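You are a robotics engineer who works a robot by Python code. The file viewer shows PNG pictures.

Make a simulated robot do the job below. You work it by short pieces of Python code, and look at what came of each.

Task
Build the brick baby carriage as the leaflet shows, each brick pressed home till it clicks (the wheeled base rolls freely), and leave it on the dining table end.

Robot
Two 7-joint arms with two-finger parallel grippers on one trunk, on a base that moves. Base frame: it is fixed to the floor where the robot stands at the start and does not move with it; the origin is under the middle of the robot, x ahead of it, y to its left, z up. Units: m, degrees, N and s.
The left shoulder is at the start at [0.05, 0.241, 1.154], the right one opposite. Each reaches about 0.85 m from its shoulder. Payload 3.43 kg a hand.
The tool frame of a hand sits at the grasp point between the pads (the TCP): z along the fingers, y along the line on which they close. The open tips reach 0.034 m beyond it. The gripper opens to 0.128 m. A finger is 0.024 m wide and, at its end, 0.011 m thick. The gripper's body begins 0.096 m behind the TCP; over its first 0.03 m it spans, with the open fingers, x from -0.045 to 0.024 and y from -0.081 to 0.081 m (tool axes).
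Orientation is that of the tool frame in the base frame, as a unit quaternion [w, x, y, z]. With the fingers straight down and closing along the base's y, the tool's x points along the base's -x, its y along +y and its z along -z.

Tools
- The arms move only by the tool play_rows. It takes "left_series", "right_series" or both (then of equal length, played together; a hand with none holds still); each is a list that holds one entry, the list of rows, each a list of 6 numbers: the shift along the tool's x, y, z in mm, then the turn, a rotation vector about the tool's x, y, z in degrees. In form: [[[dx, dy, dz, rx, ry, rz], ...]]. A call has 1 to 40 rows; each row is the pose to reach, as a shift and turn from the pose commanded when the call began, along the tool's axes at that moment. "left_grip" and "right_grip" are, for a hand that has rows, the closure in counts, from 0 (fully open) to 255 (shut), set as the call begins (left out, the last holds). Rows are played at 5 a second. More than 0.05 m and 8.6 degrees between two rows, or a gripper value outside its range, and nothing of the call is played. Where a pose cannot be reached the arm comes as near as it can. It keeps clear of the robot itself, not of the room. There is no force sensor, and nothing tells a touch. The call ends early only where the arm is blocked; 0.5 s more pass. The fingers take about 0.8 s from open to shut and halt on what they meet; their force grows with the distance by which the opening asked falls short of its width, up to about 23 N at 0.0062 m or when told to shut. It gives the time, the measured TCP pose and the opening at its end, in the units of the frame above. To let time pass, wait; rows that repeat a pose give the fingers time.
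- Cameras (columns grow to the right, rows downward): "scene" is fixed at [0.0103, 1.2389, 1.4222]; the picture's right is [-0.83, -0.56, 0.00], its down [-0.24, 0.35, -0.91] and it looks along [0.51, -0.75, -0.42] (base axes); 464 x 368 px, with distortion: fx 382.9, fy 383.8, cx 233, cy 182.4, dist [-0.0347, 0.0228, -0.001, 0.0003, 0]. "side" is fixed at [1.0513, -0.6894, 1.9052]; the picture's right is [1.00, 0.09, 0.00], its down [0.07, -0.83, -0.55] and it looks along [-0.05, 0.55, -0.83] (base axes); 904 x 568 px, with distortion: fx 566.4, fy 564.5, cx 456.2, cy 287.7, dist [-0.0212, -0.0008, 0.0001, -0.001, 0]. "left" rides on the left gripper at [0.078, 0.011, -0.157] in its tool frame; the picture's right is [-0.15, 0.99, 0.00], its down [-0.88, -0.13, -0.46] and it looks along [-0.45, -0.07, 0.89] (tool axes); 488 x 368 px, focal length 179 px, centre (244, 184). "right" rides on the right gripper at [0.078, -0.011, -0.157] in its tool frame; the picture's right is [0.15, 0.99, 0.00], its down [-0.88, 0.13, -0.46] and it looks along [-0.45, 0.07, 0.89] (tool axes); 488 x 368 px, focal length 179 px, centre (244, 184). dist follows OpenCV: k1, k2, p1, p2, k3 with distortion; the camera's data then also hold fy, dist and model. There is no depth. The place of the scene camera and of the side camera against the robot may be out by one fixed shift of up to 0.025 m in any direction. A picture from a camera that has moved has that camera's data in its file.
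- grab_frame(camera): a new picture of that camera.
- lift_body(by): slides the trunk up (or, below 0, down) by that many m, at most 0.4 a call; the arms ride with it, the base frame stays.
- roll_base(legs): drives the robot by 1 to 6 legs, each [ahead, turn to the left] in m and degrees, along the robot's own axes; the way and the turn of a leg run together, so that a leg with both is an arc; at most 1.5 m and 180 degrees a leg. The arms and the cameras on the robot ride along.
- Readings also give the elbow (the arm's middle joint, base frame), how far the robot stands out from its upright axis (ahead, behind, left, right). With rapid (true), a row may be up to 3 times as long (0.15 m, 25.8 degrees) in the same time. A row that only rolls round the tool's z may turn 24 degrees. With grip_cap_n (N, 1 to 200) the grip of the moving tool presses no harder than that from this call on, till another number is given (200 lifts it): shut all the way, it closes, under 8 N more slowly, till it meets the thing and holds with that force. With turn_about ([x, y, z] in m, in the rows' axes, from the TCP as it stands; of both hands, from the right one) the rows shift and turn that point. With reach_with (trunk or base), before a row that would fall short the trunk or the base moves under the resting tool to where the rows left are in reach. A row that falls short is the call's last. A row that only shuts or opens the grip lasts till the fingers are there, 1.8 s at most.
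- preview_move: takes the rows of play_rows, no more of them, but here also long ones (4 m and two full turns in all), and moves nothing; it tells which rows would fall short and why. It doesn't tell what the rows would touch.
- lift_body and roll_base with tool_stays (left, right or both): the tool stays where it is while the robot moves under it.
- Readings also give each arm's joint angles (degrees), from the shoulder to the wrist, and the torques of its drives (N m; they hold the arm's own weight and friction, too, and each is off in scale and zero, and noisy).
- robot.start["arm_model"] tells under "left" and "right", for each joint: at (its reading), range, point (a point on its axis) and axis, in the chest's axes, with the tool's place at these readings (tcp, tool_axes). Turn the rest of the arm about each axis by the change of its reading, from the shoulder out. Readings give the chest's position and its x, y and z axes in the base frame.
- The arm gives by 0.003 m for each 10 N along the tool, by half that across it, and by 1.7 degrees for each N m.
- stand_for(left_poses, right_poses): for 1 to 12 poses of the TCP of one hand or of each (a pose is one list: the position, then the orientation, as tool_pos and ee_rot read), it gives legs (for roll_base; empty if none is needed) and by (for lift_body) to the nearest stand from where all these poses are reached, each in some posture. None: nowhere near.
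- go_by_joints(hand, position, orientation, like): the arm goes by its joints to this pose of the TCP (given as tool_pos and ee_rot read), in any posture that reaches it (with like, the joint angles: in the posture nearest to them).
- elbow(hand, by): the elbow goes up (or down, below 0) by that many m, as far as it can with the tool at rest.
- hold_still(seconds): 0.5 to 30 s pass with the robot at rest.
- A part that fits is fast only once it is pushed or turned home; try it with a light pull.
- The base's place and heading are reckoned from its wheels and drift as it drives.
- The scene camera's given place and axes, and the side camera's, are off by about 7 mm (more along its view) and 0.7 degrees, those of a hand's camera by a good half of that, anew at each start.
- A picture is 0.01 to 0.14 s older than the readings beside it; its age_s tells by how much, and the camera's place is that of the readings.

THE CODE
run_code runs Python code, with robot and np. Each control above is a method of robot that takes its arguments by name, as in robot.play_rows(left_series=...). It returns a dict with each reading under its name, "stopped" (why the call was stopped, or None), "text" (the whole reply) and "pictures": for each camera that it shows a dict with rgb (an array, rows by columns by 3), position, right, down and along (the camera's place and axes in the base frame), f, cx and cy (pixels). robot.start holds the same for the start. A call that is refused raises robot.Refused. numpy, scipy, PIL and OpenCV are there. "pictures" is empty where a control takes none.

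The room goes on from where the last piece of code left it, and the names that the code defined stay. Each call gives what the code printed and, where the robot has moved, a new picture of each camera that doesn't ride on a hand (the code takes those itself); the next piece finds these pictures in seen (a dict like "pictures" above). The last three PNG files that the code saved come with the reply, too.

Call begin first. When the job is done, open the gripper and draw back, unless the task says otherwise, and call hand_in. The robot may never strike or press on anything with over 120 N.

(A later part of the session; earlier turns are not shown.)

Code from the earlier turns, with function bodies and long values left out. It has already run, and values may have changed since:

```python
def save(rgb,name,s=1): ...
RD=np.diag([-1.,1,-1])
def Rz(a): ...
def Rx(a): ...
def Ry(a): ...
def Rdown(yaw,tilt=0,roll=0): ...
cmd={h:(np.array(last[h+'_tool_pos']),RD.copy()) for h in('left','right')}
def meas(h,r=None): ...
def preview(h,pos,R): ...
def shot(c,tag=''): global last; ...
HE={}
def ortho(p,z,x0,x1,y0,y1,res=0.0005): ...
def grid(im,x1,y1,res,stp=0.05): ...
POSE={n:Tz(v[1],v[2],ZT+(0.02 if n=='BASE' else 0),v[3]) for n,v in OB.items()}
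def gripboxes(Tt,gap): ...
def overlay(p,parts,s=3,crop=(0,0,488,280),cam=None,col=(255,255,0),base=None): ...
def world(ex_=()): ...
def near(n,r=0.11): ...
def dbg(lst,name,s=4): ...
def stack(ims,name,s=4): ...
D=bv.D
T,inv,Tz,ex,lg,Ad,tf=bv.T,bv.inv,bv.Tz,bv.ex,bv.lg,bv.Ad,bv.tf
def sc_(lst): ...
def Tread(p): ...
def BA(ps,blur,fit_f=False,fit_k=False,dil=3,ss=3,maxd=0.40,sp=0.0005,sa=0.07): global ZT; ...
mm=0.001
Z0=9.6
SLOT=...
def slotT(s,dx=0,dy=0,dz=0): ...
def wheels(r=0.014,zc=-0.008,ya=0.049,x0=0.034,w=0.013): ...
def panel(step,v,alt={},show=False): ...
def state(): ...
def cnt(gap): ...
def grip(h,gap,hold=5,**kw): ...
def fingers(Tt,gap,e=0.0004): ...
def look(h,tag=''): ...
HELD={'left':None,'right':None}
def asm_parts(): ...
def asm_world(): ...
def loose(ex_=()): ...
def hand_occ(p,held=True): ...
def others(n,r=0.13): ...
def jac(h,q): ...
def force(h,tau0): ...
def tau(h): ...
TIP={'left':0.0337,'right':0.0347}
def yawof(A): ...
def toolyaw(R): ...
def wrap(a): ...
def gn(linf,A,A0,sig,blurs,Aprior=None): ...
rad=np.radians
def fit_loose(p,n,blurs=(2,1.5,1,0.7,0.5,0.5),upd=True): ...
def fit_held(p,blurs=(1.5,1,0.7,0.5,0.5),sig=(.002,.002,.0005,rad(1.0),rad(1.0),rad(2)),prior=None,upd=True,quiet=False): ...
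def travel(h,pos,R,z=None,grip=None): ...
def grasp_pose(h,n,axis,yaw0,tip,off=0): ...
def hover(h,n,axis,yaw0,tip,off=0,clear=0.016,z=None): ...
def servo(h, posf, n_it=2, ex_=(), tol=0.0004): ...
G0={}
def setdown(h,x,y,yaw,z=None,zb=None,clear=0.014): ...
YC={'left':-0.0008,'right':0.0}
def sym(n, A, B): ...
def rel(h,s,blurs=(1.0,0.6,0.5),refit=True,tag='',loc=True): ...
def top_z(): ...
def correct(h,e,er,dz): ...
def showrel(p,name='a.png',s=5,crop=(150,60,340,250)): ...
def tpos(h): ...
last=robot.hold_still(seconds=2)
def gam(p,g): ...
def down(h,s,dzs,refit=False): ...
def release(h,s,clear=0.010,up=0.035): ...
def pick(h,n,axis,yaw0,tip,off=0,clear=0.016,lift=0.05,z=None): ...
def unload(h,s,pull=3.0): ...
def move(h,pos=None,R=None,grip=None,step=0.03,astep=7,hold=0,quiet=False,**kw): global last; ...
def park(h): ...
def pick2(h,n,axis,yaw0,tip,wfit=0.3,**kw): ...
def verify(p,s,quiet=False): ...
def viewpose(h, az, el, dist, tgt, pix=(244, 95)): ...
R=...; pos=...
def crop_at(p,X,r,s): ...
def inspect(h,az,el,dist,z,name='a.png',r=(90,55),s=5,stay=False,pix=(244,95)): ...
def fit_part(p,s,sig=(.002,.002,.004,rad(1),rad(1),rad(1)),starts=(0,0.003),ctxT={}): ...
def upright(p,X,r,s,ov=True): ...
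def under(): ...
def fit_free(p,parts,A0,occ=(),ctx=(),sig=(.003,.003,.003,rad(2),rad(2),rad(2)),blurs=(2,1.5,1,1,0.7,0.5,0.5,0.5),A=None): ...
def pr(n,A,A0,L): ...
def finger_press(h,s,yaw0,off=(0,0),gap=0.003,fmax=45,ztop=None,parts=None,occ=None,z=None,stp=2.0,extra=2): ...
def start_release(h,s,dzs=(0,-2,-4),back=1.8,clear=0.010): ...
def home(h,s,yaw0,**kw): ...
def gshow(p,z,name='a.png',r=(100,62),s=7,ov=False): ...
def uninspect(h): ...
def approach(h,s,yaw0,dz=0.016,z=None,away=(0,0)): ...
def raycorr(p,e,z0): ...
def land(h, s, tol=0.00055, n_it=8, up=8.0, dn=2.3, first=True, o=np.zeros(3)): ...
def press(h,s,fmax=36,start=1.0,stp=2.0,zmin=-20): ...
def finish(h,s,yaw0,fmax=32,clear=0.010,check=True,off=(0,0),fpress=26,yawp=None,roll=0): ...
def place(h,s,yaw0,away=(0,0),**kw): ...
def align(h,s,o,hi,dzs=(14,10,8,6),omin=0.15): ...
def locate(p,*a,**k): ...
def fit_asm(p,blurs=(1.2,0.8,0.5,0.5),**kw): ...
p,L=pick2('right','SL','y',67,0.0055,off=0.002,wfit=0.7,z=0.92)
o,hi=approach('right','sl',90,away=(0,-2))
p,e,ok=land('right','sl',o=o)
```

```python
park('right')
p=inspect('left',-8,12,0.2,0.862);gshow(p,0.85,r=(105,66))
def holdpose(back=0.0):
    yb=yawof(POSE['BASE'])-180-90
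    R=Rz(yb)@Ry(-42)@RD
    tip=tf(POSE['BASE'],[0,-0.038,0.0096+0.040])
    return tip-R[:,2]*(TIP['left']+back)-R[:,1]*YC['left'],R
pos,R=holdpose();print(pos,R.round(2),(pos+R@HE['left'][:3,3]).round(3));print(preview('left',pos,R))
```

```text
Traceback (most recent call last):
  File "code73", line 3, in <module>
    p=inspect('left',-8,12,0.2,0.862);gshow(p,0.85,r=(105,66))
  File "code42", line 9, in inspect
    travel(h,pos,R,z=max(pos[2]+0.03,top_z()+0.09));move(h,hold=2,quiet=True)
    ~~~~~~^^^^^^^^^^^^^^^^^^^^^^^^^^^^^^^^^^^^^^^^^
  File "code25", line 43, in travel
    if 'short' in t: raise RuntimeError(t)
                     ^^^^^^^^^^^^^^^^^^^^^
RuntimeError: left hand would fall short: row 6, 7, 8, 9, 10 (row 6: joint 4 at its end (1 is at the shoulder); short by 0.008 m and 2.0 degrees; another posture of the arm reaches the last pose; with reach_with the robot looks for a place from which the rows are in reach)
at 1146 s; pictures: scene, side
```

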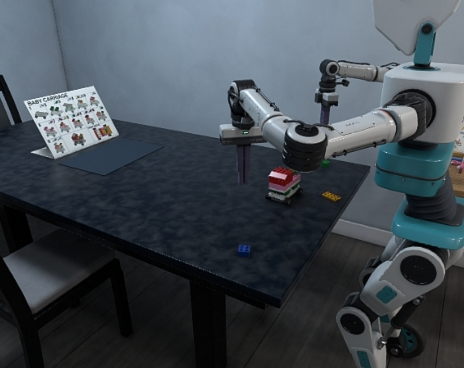

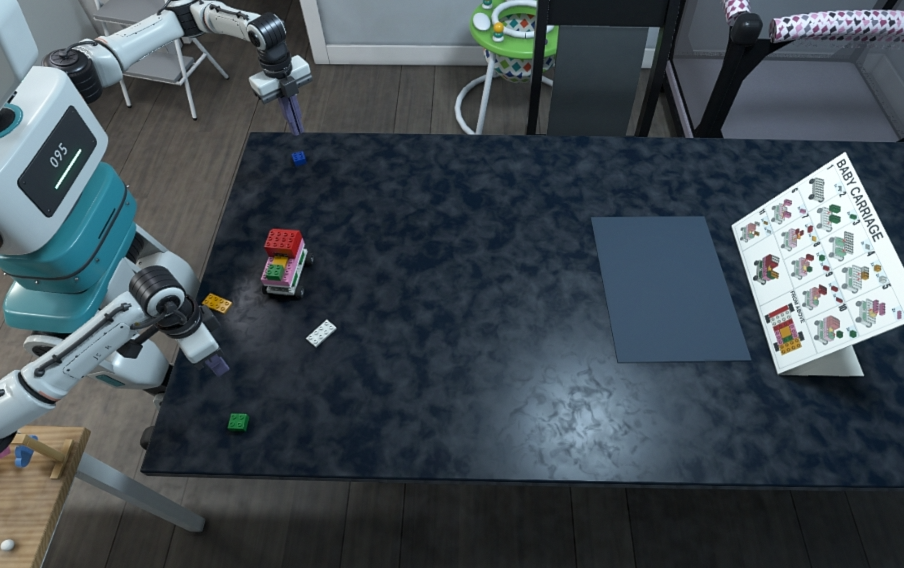

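```python
def inspect(h,az,el,dist,z,pix=(244,95)):
    tg=np.r_[POSE['BASE'][:2,3],z];pos,R=viewpose(h,az,el,dist,tg,pix)
    assert pos[2]+R[2,2]*0.034-0.025>top_z(),'tips too low'
    travel(h,[0.59,0.07 if h=='left' else 0.0,max(0.955,top_z()+0.065)],Rdown(-40 if h=='left' else 40),z=max(0.955,top_z()+0.065))
    mid=pos+[0.01,0,0.012];t=preview(h,mid,R)
    if 'short' in t: raise RuntimeError(t)
    move(h,mid,R,quiet=True);move(h,pos,R,hold=3,quiet=True)
    p=look(h,'inspect');locate(p);return p
def uninspect(h):
    move(h,cmd[h][0]+[0.01,0,0.012],quiet=True)
    move(h,[0.59,0.07 if h=='left' else 0.0,max(0.955,top_z()+0.065)],Rdown(-40 if h=='left' else 40),quiet=True);park(h)
p=inspect('left',-10,16,0.19,0.856);gshow(p,0.85,r=(105,66))
def holdpose(back=0.0):
    yb=yawof(POSE['BASE'])-180-90
    R=Rz(yb)@Ry(-42)@RD
    tip=tf(POSE['BASE'],[0,-0.038,0.0096+0.040])
    return tip-R[:,2]*(TIP['left']+back)-R[:,1]*YC['left'],R
pos,R=holdpose();print(pos,R.round(2),(pos+R@HE['left'][:3,3]).round(3))
```

```text
[0.57281236 0.11046665 0.85684398] [[ 0.02  1.   -0.02]
 [ 0.74 -0.03 -0.67]
 [-0.67  0.   -0.74]] [0.593 0.272 0.921]
at 1152 s; pictures: scene, side, a.png
```

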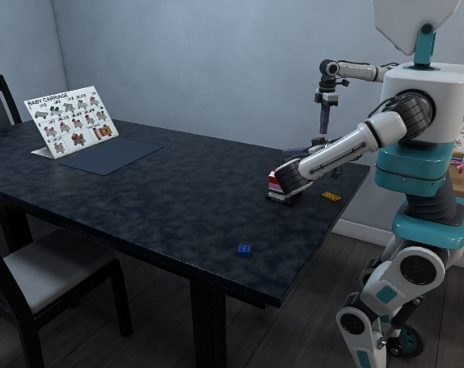

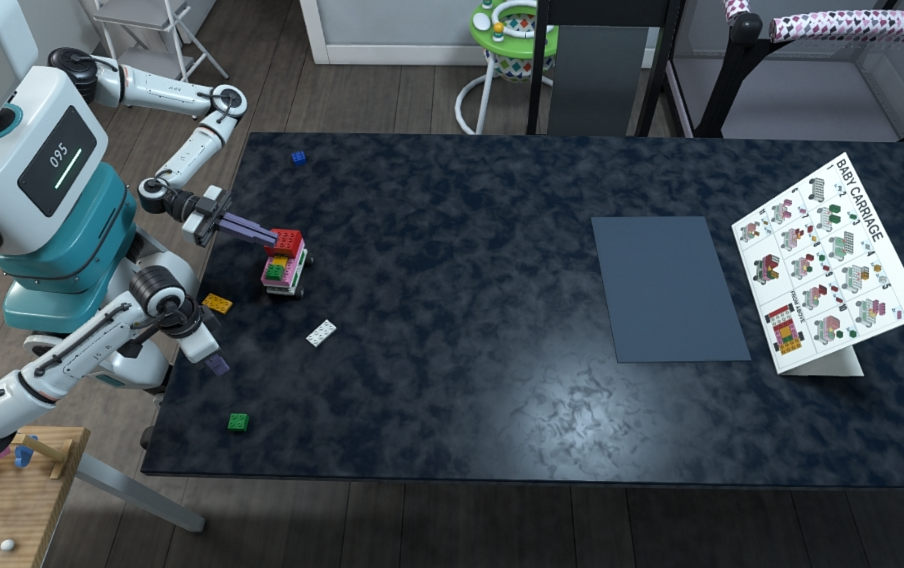

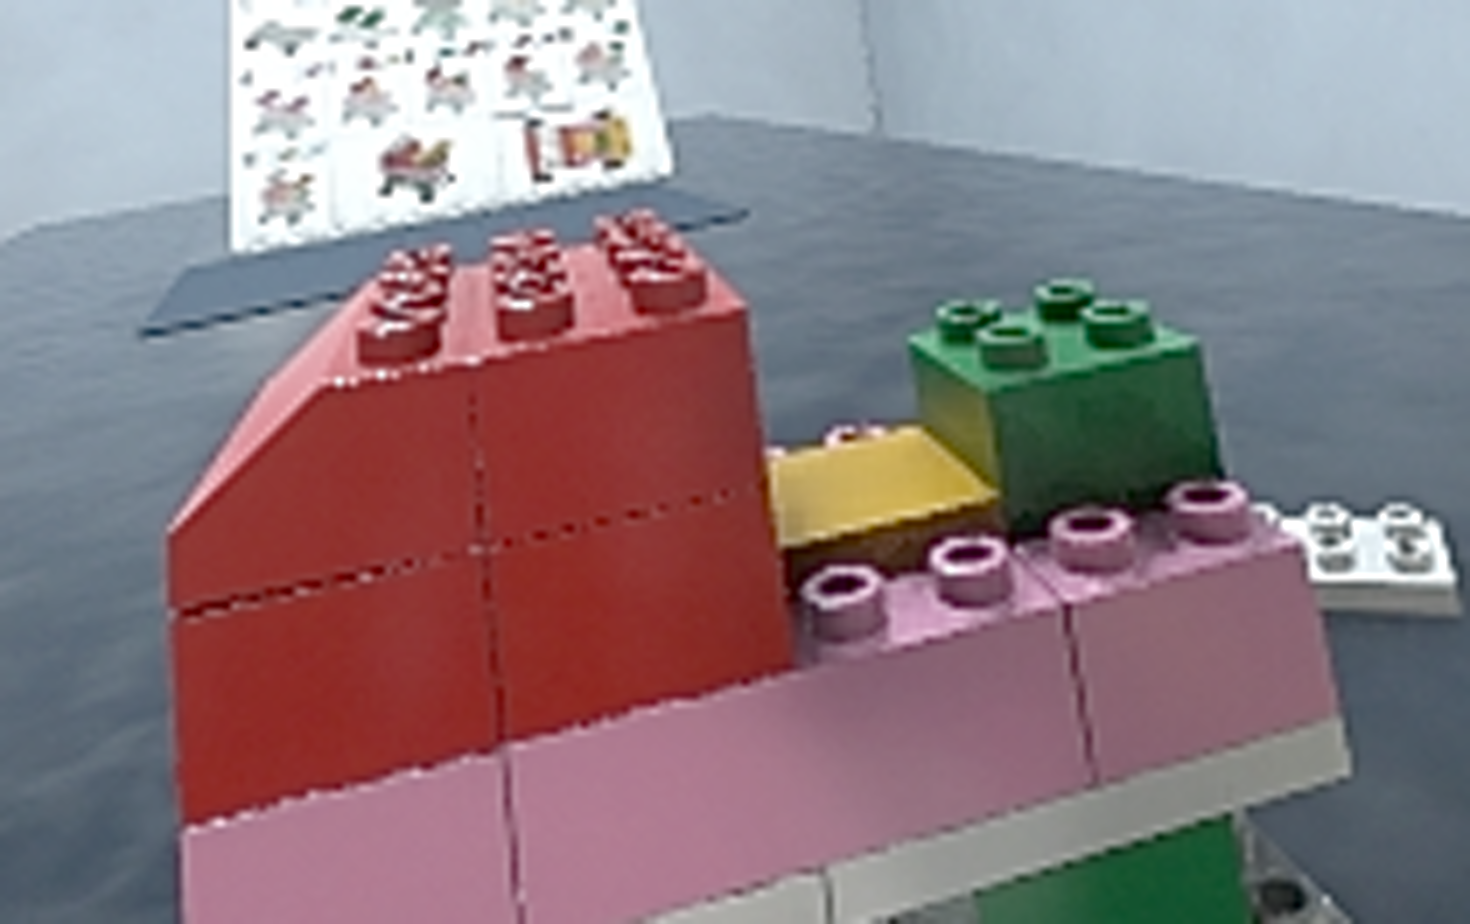

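```python
pS=p
def seamview(p,X,r,s,name='a.png',g=0.7):
    q=dict(p);q['rgb']=(255*(p['rgb']/255.)**g).astype(np.uint8);a,b=crop_at(q,X,r,s);save(np.ascontiguousarray(a[::-1,::-1]),name)
La=fit_asm(p,(2,1.5,1,0.7,0.5,0.5),ctx=under(),sig=(.003,.003,.001,rad(.3),rad(.3),rad(1)));print(La['moved'],La['dz'],La['r2'])
for s in('sl','r24b','r24a'): fit_part(p,s,sig=(.0005,.0005,.002,rad(1.5),rad(1.5),rad(.5)),starts=(0,))
seamview(p,tf(POSE['BASE'],[0.032,-0.032,0.068]),(50,36),14)
```

```text
[ 0.65276167 -0.01190792  0.43297252] -0.0002405622619029435 0.6703301625581894
 sl off seat [0.6 1.  0.5] rot [ 4.2 -0.3 -0.2] r2 0.68 n 1500 sd [0.04 0.32 0.06]
 r24b off seat [ 0.9 -0.1 -0.1] rot [-0.3 -0.2 -0.3] r2 0.69 n 1634 sd [0.04 0.25 0.04]
 r24a off seat [ 1.5 -0.2 -0.9] rot [ 0.1  0.8 -0.4] r2 0.78 n 1379 sd [0.21 0.28 0.56]
at 1152 s; pictures: a.png
```

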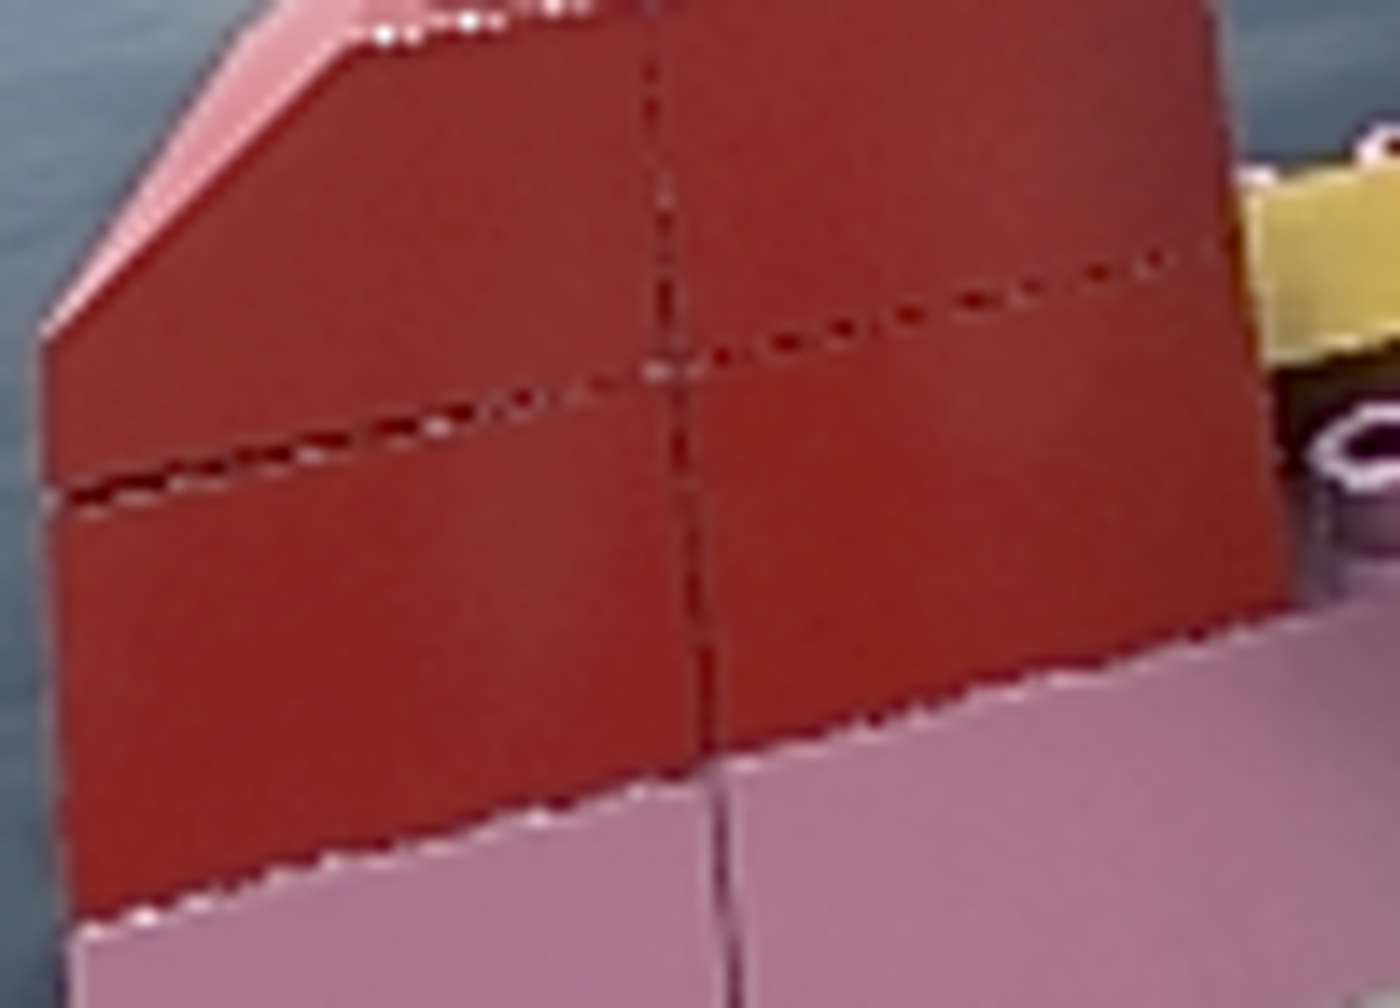

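```python
D['lip']=0.0068
move('left',cmd['left'][0]+[0.01,0,0.012],quiet=True);move('left',[0.58,0.10,0.955],Rdown(-90),quiet=True,grip=cnt(0.076))
def regrip_press(h,s,yaw0,yoff,tip,fmax=24,tilt=0.0,w=0.064):
    def target():
        X=tf(POSE['BASE'],[SLOT[s][1]*mm,(SLOT[s][2]+yoff)*mm,(SLOT[s][3]+Z0)*mm+tip])
        y=yaw0+((yawof(POSE['BASE'])-yaw0+45)%90-45);R=Rdown(y);return X+[0,0,TIP[h]]-R[:,1]*YC[h],R
    pos,R=target();move(h,pos+[0,0,0.032],R,quiet=True,grip=cnt(w+0.012),step=0.01,hold=3)
    for dz in(0.022,0.008,0.0):
        p=look(h);locate(p);La=fit_asm(p,(2,1.2,0.8,0.5));pos,R=target();b=cmd[h][0]-p['T'][:3,3];move(h,pos+b+[0,0,dz],R,quiet=True,step=0.004,hold=2)
    r=move(h,grip=255,hold=7,quiet=True);print('gap',r[h+'_finger_gap']);t0=tau(h);c=cmd[h][0].copy();out=[]
    for dz in range(-2,-18,-2):
        move(h,c+[0,0,dz*mm],quiet=True,hold=2,step=0.002);F=force(h,t0);p=look(h);locate(p);La=fit_asm(p,sig=(.004,.004,.001,rad(.3),rad(.3),rad(2)))
        out.append('%d:%.0fN z%.1f'%(dz,F[2],(p['T'][2,3]-pos[2])*1000))
        if F[2]>fmax: break
    print(' | '.join(out))
    move(h,c+[0,0,p['T'][2,3]-pos[2]-0.0005],quiet=True,step=0.003,hold=1)
    move(h,grip=cnt(w+0.010),hold=7,quiet=True);move(h,cmd[h][0]+[0,0,0.04],quiet=True,step=0.008,hold=1)
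    p=look(h);locate(p);La=fit_asm(p,(2,1.2,0.8,0.5));print('base moved',La['moved'].round(1),La['r2'])
regrip_press('left','sl',-90,-5,0.003,fmax=24)
p=inspect('left',-10,16,0.19,0.856);seamview(p,tf(POSE['BASE'],[0.032,-0.032,0.068]),(50,36),14)
```

```text
gap 0.0629
-2:4N z-0.1 | -4:10N z-0.0 | -6:15N z-0.1 | -8:18N z-0.2 | -10:22N z-0.4 | -12:23N z-1.1 | -14:24N z-2.1
base moved [-0.5  1.1  0.2] 0.8344652340053137
at 1181 s; pictures: scene, side, a.png
```

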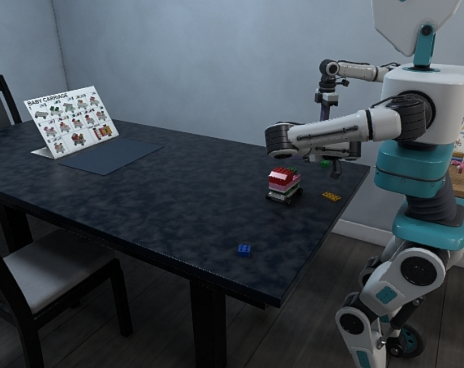

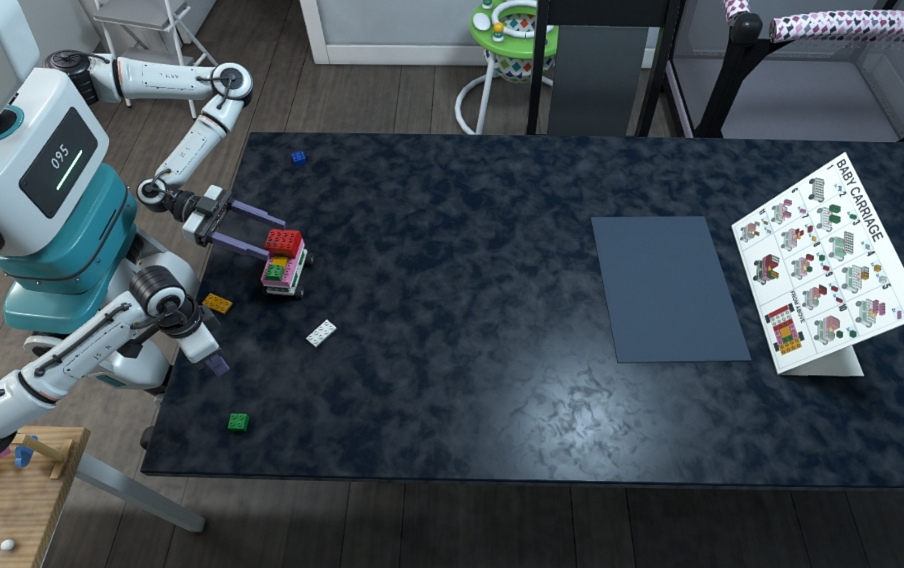

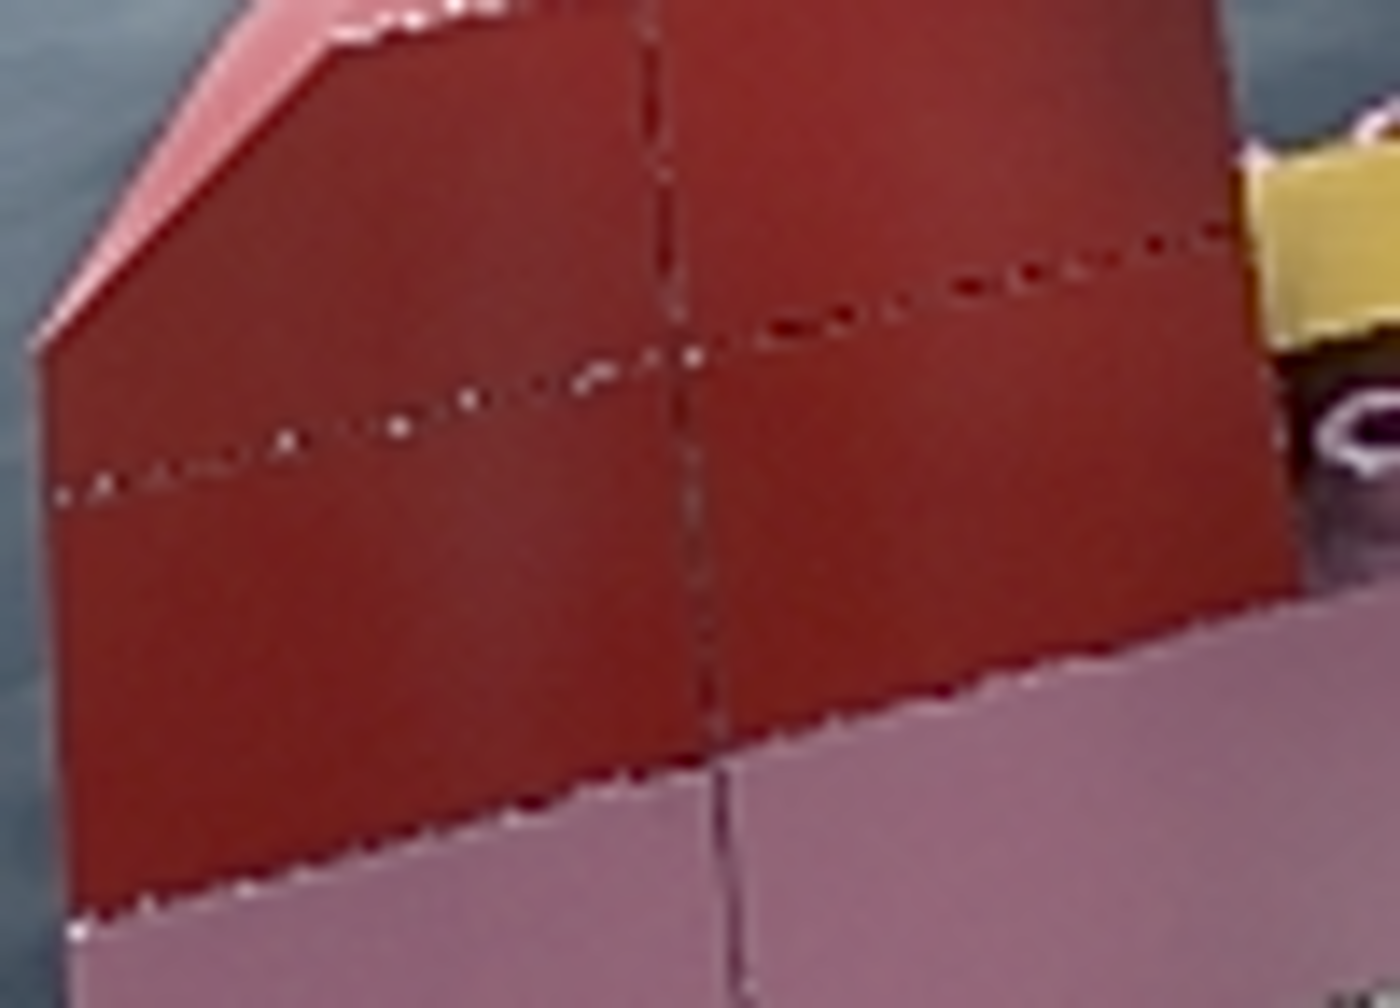

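```python
def sidepose(h,az,aztool,el,dist,z):
    tg=np.r_[POSE['BASE'][:2,3],z];pos,R=viewpose(h,aztool,el,dist,tg)
    d=np.array([np.cos(rad(el))*np.cos(rad(az)),np.cos(rad(el))*np.sin(rad(az)),-np.sin(rad(el))])
    return tg-d*dist-R@HE[h][:3,3],R
grip('left',0.003,quiet=True)
move('left',cmd['left'][0]+[0.01,0,0.012],quiet=True);move('left',[0.60,0.08,0.955],Rdown(-80),quiet=True)
for a in((-140,-110),(-150,-115),(-160,-120),(-170,-130)):
    pos,R=sidepose('left',*a,14,0.17,0.85);print(a,pos.round(3),(pos+R[:,2]*0.034).round(3),preview('left',pos,R))
```

```text
(-140, -110) [0.624 0.001 0.927] [ 0.612 -0.03   0.919] every row is in reach
(-150, -115) [ 0.627 -0.015  0.927] [ 0.613 -0.045  0.919] every row is in reach
(-160, -120) [ 0.627 -0.033  0.927] [ 0.61  -0.062  0.919] every row is in reach
(-170, -130) [ 0.611 -0.042  0.927] [ 0.59  -0.067  0.919] left hand would fall short: row 11 (row 11: the arm is stretched; short by 0.009 m and 6.0 degrees; the last pose is in reach with the trunk moved by -0.1 m; with reach_with the robot looks for a place from which the rows are in reach)
at 1187 s; pictures: scene, side
```

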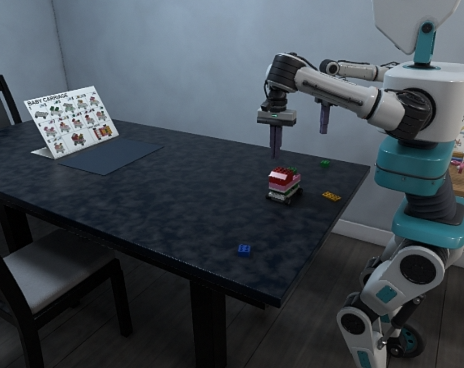

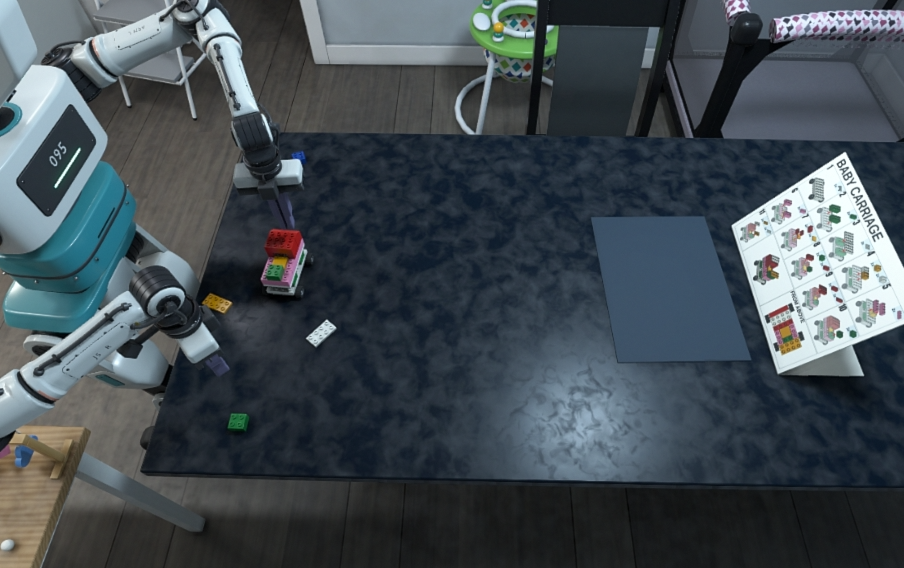

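```python
print(last['left_joint angles'],last['left_elbow'])
pos,R=sidepose('left',-150,-115,14,0.17,0.85);move('left',pos+[0,0,0.012],R,quiet=True);move('left',pos,R,hold=3,quiet=True)
print(last['left_joint angles'],last['left_elbow'])
p=look('left','inspect');seamview(p,np.r_[POSE['BASE'][:2,3],0.828],(105,85),6.5)
```

```text
[109.6, 19.9, -114.0, 88.5, 109.7, -74.3, -17.7] [0.4502, 0.3303, 1.2642]
[66.4, 13.0, -72.9, 37.4, 142.5, -88.6, -101.3] [0.4518, 0.2916, 1.0511]
at 1191 s; pictures: scene, side, a.png
```

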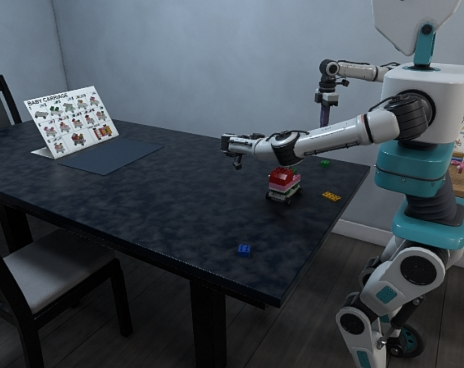

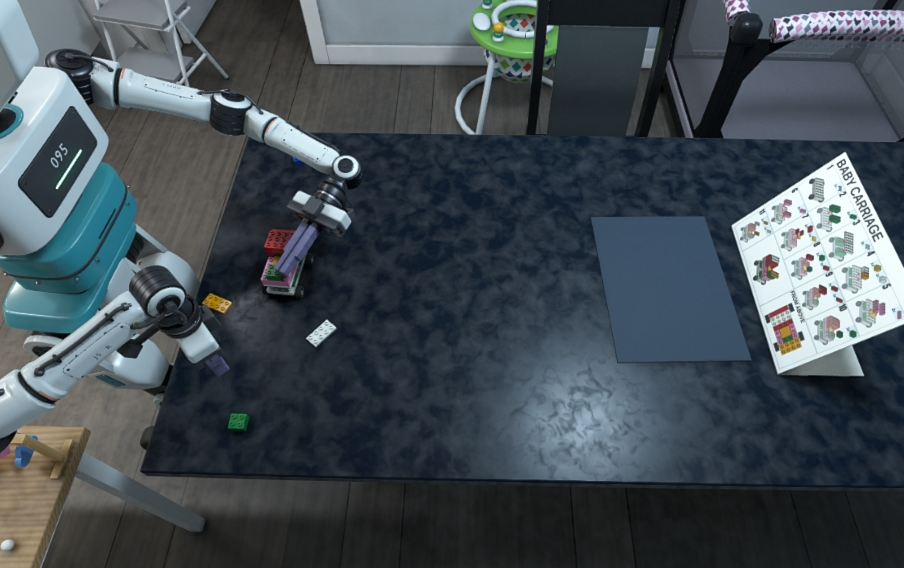

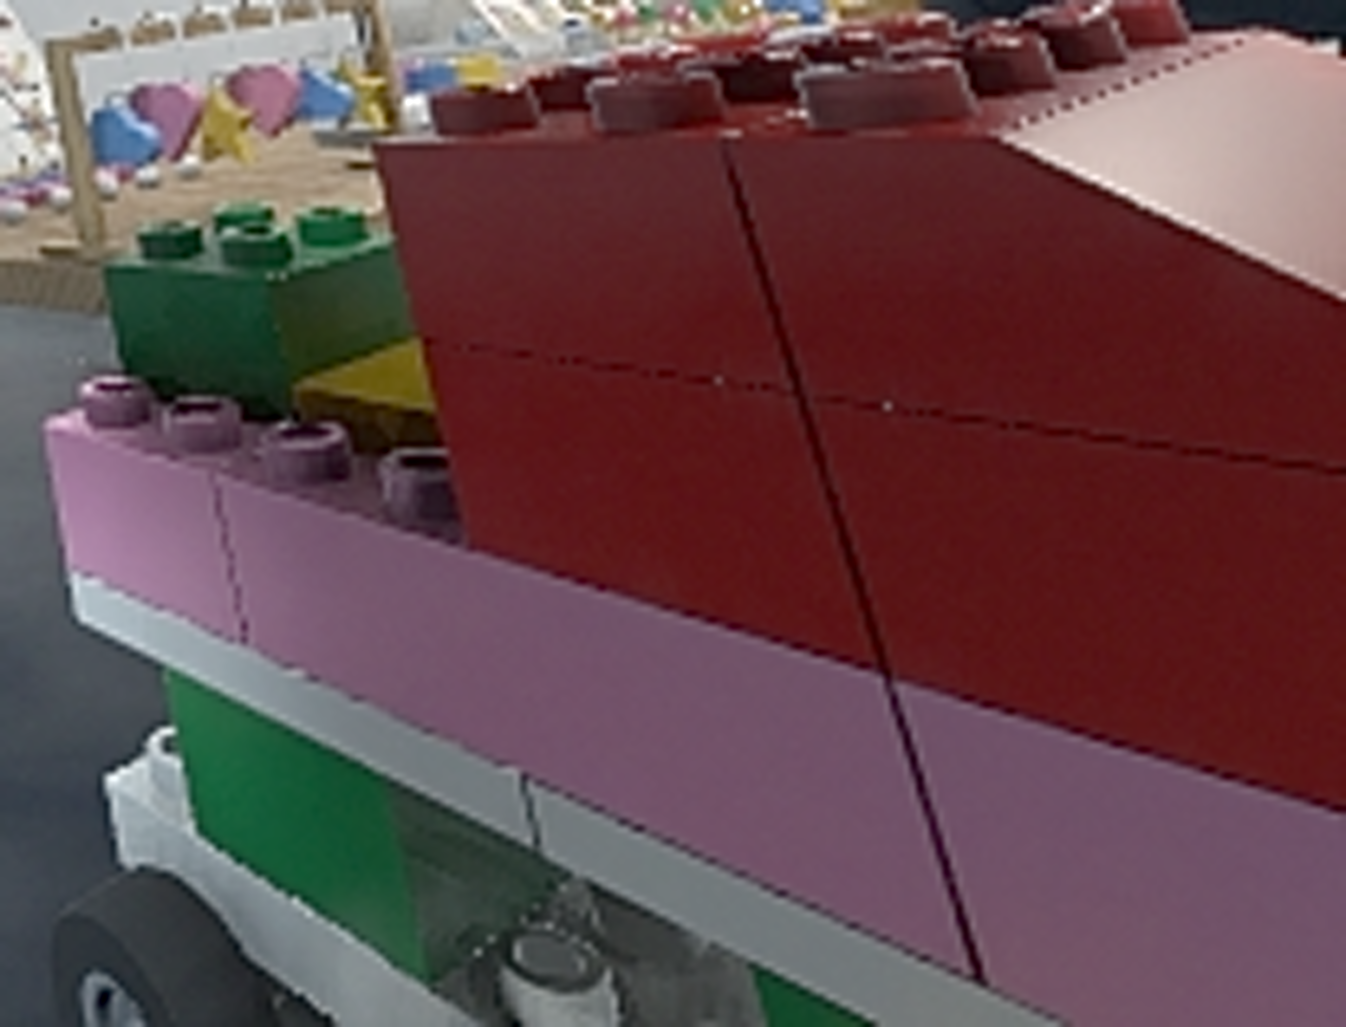

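```python
q=(255*(p['rgb']/255.)**0.7).astype(np.uint8);save(np.ascontiguousarray(q[:230,:300][::-1,::-1]),'c.png',4)
move('left',cmd['left'][0]+[0,0,0.015],quiet=True);move('left',[0.60,0.12,0.96],Rdown(-80),quiet=True);park('left');print(last['left_joint angles'])
p,L=pick2('right','G22b','x',90,0.007,off=-0.007,wfit=0.8,z=0.92)
stack([L['dbg']],'b.png',6)
```

```text
[102.8, 66.8, -102.9, 102.2, 95.0, -87.5, -10.2]
 fit G22b shift [-0.2 -2.6] dyaw -0.2 r2 0.79 n 762
 finger clearance 188.0 mm to WP24
 fit G22b shift [-0.8 -1.2] dyaw -0.3 r2 0.64 n 845
 at grasp, off by [ 1.3 -1.  -0.5]
 gap 30.6 expected in tool [ 8.1  1.  42.1]
 held G22b in tool [ 8.6  1.1 42.2] change [-0.1  -0.51 -0.04] [0.07 0.03 0.14] r2 0.41 n 914 sd [0.15 0.13 0.28] [0.27 0.29 0.24]
 use [ 8.49  0.97 42.16]
at 1207 s; pictures: scene, side, c.png, b.png
```

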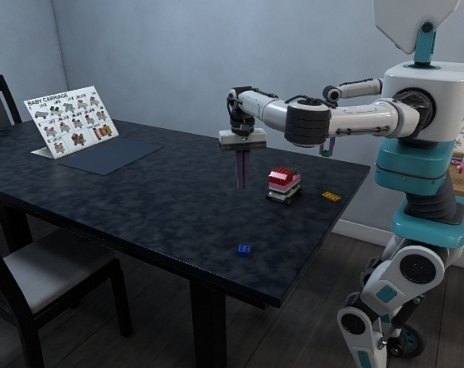

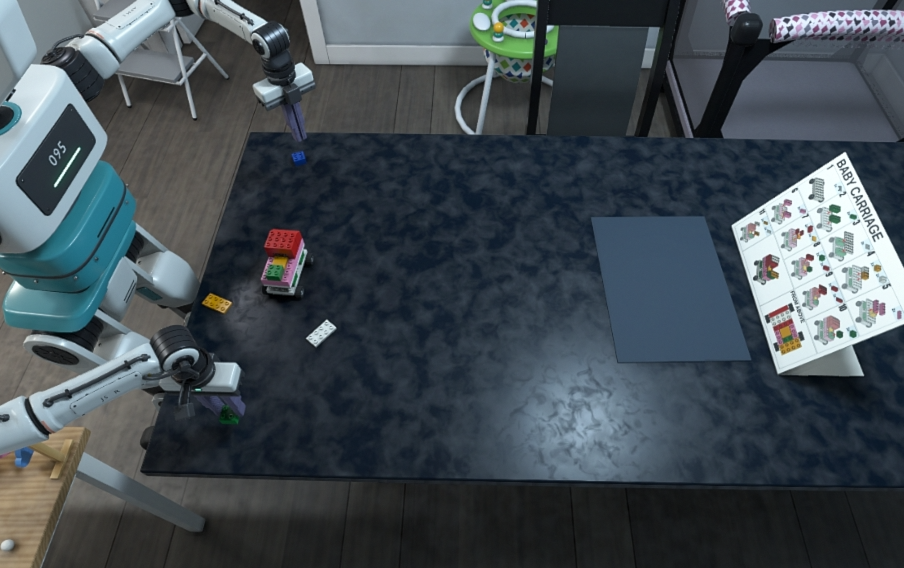

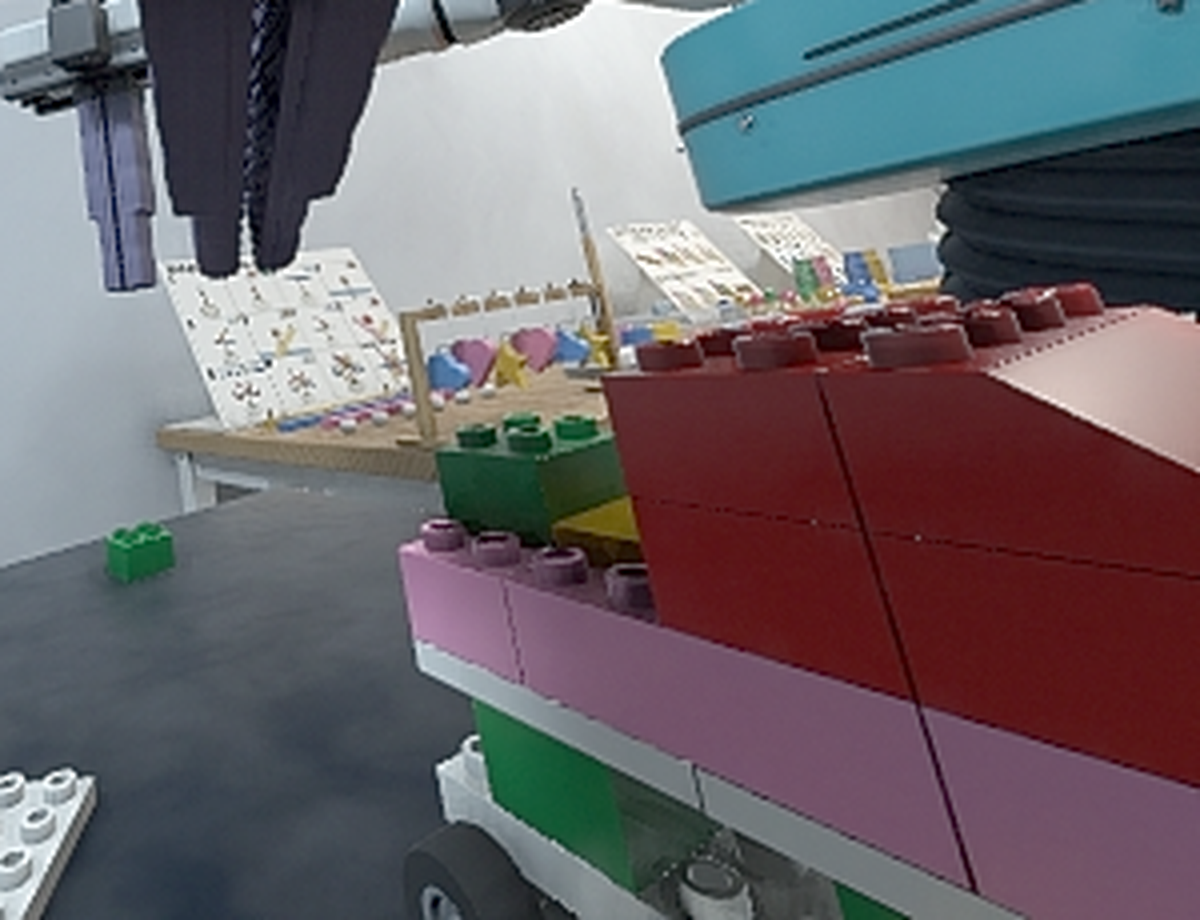

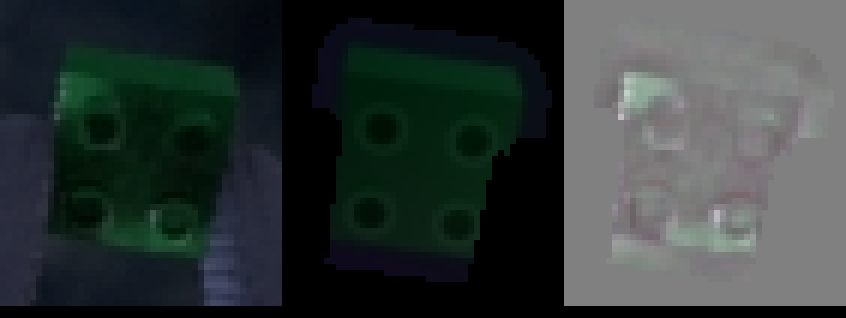

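```python
def look(h,tag=''):
    p=shot(h,tag);p['T']=Tread(p);o='left' if h=='right' else 'right';po,Ro=meas(o)
    if np.linalg.norm(po[:2]-POSE['BASE'][:2,3])<0.16: p['other']=fingers(T(Ro,po),last[o+'_finger_gap'],0.0015)
    return p
def prehold():
    pos,R=holdpose(0.075);t=preview('left',pos+[0,0.03,0.02],R);print(t)
    if 'short' in t: raise RuntimeError(t)
    move('left',pos+[0,0.03,0.02],R,grip=cnt(0.082),quiet=True);move('left',pos,R,hold=2,quiet=True)
def takehold():
    h='left'
    for back in(0.06,0.04,0.015,0.0):
        p=look(h);locate(p);La=fit_asm(p,(2,1.2,0.8,0.5),ctx=under(),sig=(.002,.002,.0004,rad(.1),rad(.1),rad(.3)))
        b=cmd[h][0]-p['T'][:3,3];pos,R=holdpose(back);print(' hold approach',back,'r2 %.2f'%La['r2'],La['moved'].round(1),(b*1000).round(1))
        if np.abs(b).max()>0.005: raise RuntimeError('bias')
        move(h,pos+b*0.7,R,quiet=True,step=0.006,hold=2)
    r=move(h,grip=255,hold=7,quiet=True);t0=tau(h);move(h,cmd[h][0]-[0,0,0.002],hold=3,quiet=True);print(' holding, gap',r[h+'_finger_gap'],'F',force(h,t0).round(1))
    return p
def letgo():
    h='left';move(h,cmd[h][0]+[0,0,0.0015],hold=2,quiet=True);move(h,grip=cnt(0.080),hold=7,quiet=True)
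    move(h,cmd[h][0]-cmd[h][1][:,2]*0.075,quiet=True,step=0.008)
prehold()
o,hi=approach('right','g22b',90)
p,e,er=rel('right','g22b',(2,1.5,1,0.6,0.5),refit=False,tag='a')
pl=look('left');save(overlay(pl,asm_world(),s=3),'b.png');showrel(p,s=4)
```

```text
every row is in reach
a err [ 1.09 -0.18 32.01] rot [ 0.07 -0.24  0.35] | base moved [ 0.8 -0.2 -0. ] dz -0.6 [-0.1 -0. ] r2 0.74
at 1216 s; pictures: scene, side, b.png, a.png
```

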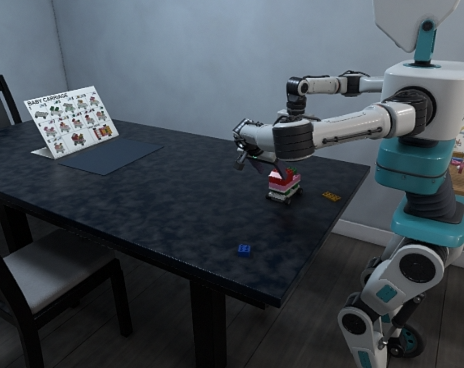

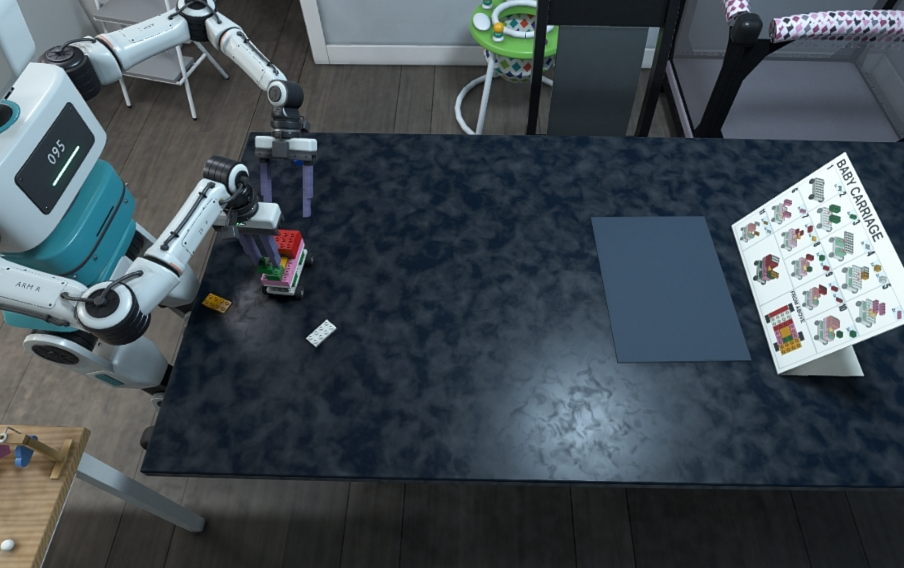

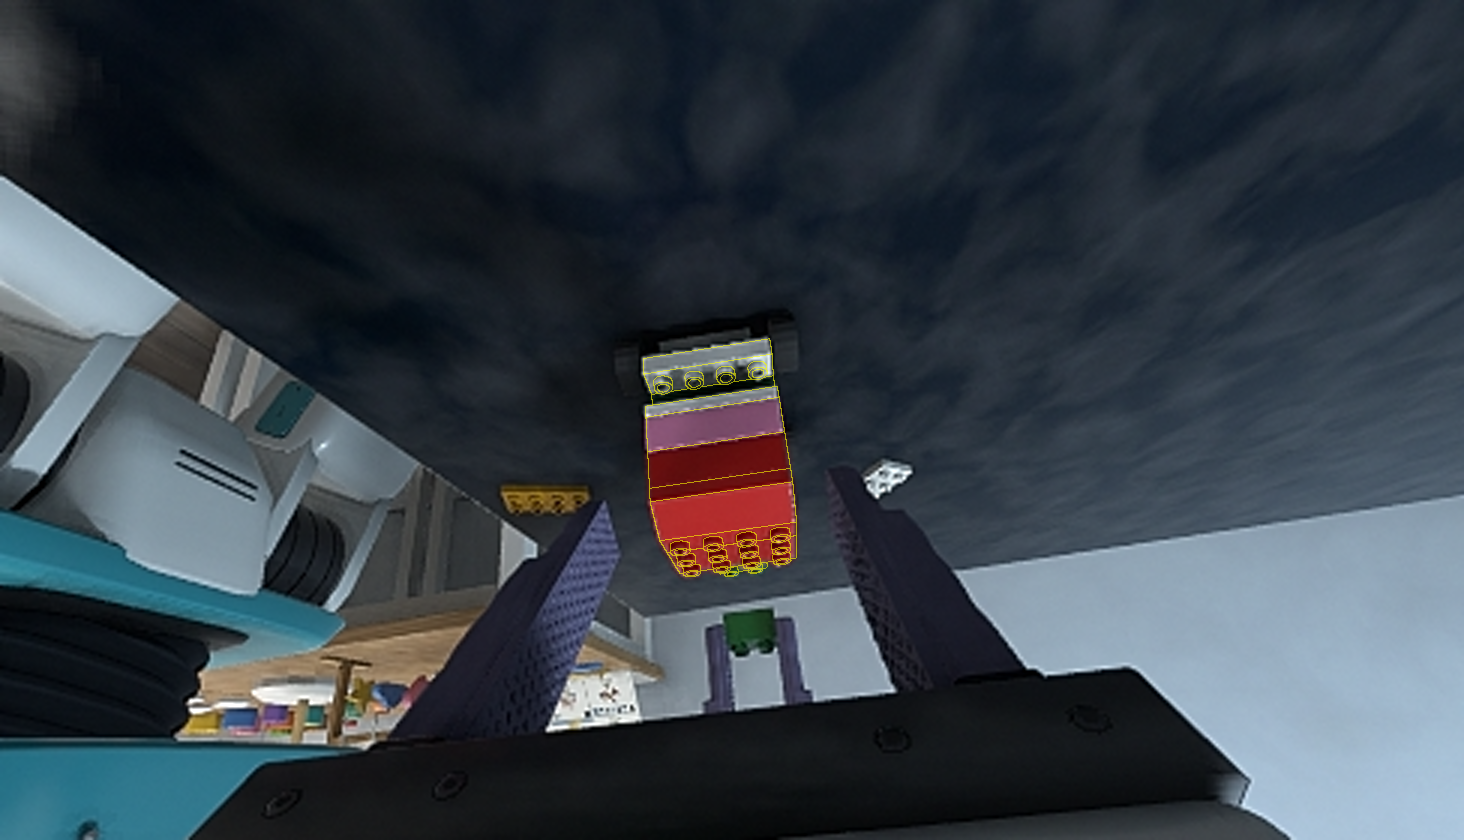

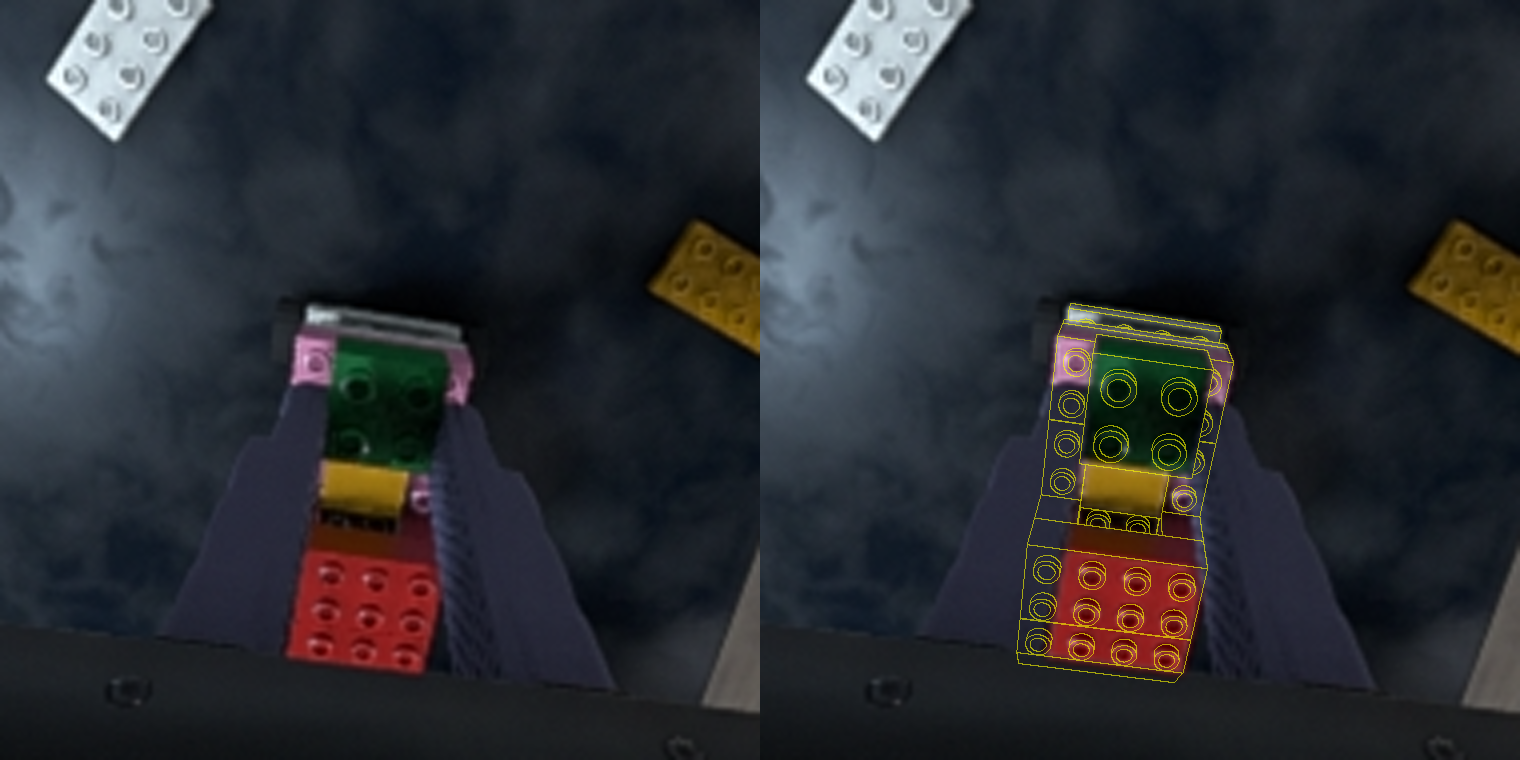

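```python
HELD['right']=('G22b',T(np.round(G0['right'][:3,:3]),[0.0087,YC['right'],0.0422]));G0['right']=HELD['right'][1].copy()
pl=takehold()
align('right','g22b',o,hi);p,e,ok=land('right','g22b',o=o);showrel(p,s=4)
```

```text
hold approach 0.06 r2 0.74 [-0.3  0.5  0. ] [-1.3 -1.9  2. ]
 hold approach 0.04 r2 0.74 [-0.8  0.1 -0.1] [-0.6 -1.3  0.9]
 hold approach 0.015 r2 0.74 [ 0.7 -0.6  0.1] [-0.   0.2 -0.2]
 hold approach 0.0 r2 0.74 [-0.9 -0.2 -0. ] [-0.9 -1.9  0.9]
 holding, gap 0.0633 F [ 1.9 -0.3  2. ]
a err [ 0.9  -0.5  32.11] rot [ 0.07 -0.24  0.48] | base moved [ 1.4  0.2 -0.2] dz -0.6 [-0.1 -0. ] r2 0.74 
a28.0 err [-0.7  -0.14 26.19] rot [ 0.03 -0.16  0.4 ] | base moved [0.5 0.1 0.1] dz -0.6 [-0. -0.] r2 0.74 
a14.0 err [ 0.05  1.22 14.35] rot [ 0.11 -0.29 -0.33] | base moved [-0.5 -0.4  0.3] dz -0.0 [0. 0.] r2 0.77 
a10.0 err [0.12 0.21 9.54] rot [ 0.12 -0.28 -0.34] | base moved [ 0.1 -0.2 -0. ] dz 0.1 [ 0.1 -0. ] r2 0.81 
a 8.0 err [-0.95 -0.26  7.56] rot [ 0.09 -0.31 -0.38] | base moved [-0.1  0.   0.1] dz 0.1 [ 0.1 -0. ] r2 0.82 
a 6.0 err [-0.27  0.09  5.63] rot [ 0.11 -0.24 -0.52] | base moved [0.1 0.  0.1] dz 0.0 [ 0. -0.] r2 0.82 
land F [2. 0. 4.] err [-0.51  0.71  3.28] rot [ 0.25 -0.5  -0.53] | base moved [-0.2 -0.1  0. ] dz 0.0 [ 0. -0.] r2 0.82 
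    corrected [-0.49  0.53]
 up err [-0.48  0.57  6.9 ] rot [ 0.12 -0.22 -0.41] | base moved [ 0.2 -0.2 -0.1] dz 0.1 [ 0.1 -0. ] r2 0.81 
 up err [ 0.51 -0.08  7.77] rot [ 0.22 -0.24 -0.44] | base moved [-0.1 -0.   0. ] dz 0.2 [ 0.1 -0. ] r2 0.81 
land F [ 1.  0. -1.] err [-0.4   0.85  3.63] rot [ 0.09 -0.35 -0.46] | base moved [-0.2  0.3  0. ] dz 0.1 [ 0.1 -0. ] r2 0.82 
land F [ 0. -1.  3.] err [-0.44  0.96  2.88] rot [ 0.18 -0.35 -0.51] | base moved [0.1 0.  0.1] dz 0.2 [ 0.1 -0. ] r2 0.81 
    corrected [-0.4   0.65]
 up err [-0.59  0.1   8.25] rot [ 0.15 -0.33 -0.43] | base moved [-0.1 -0.2 -0.1] dz 0.1 [ 0.1 -0. ] r2 0.81 
 up err [0.   0.72 8.34] rot [ 0.15 -0.32 -0.38] | base moved [ 0.1 -0.1 -0.1] dz 0.2 [ 0.1 -0. ] r2 0.80 
land F [-2. -0.  5.] err [-0.33  0.79  2.8 ] rot [ 0.27 -0.19 -0.47] | base moved [-0.1  0.1  0.2] dz 0.1 [ 0.1 -0. ] r2 0.82 
    corrected [-0.28  0.45]
at 1239 s; pictures: scene, side, a.png
```

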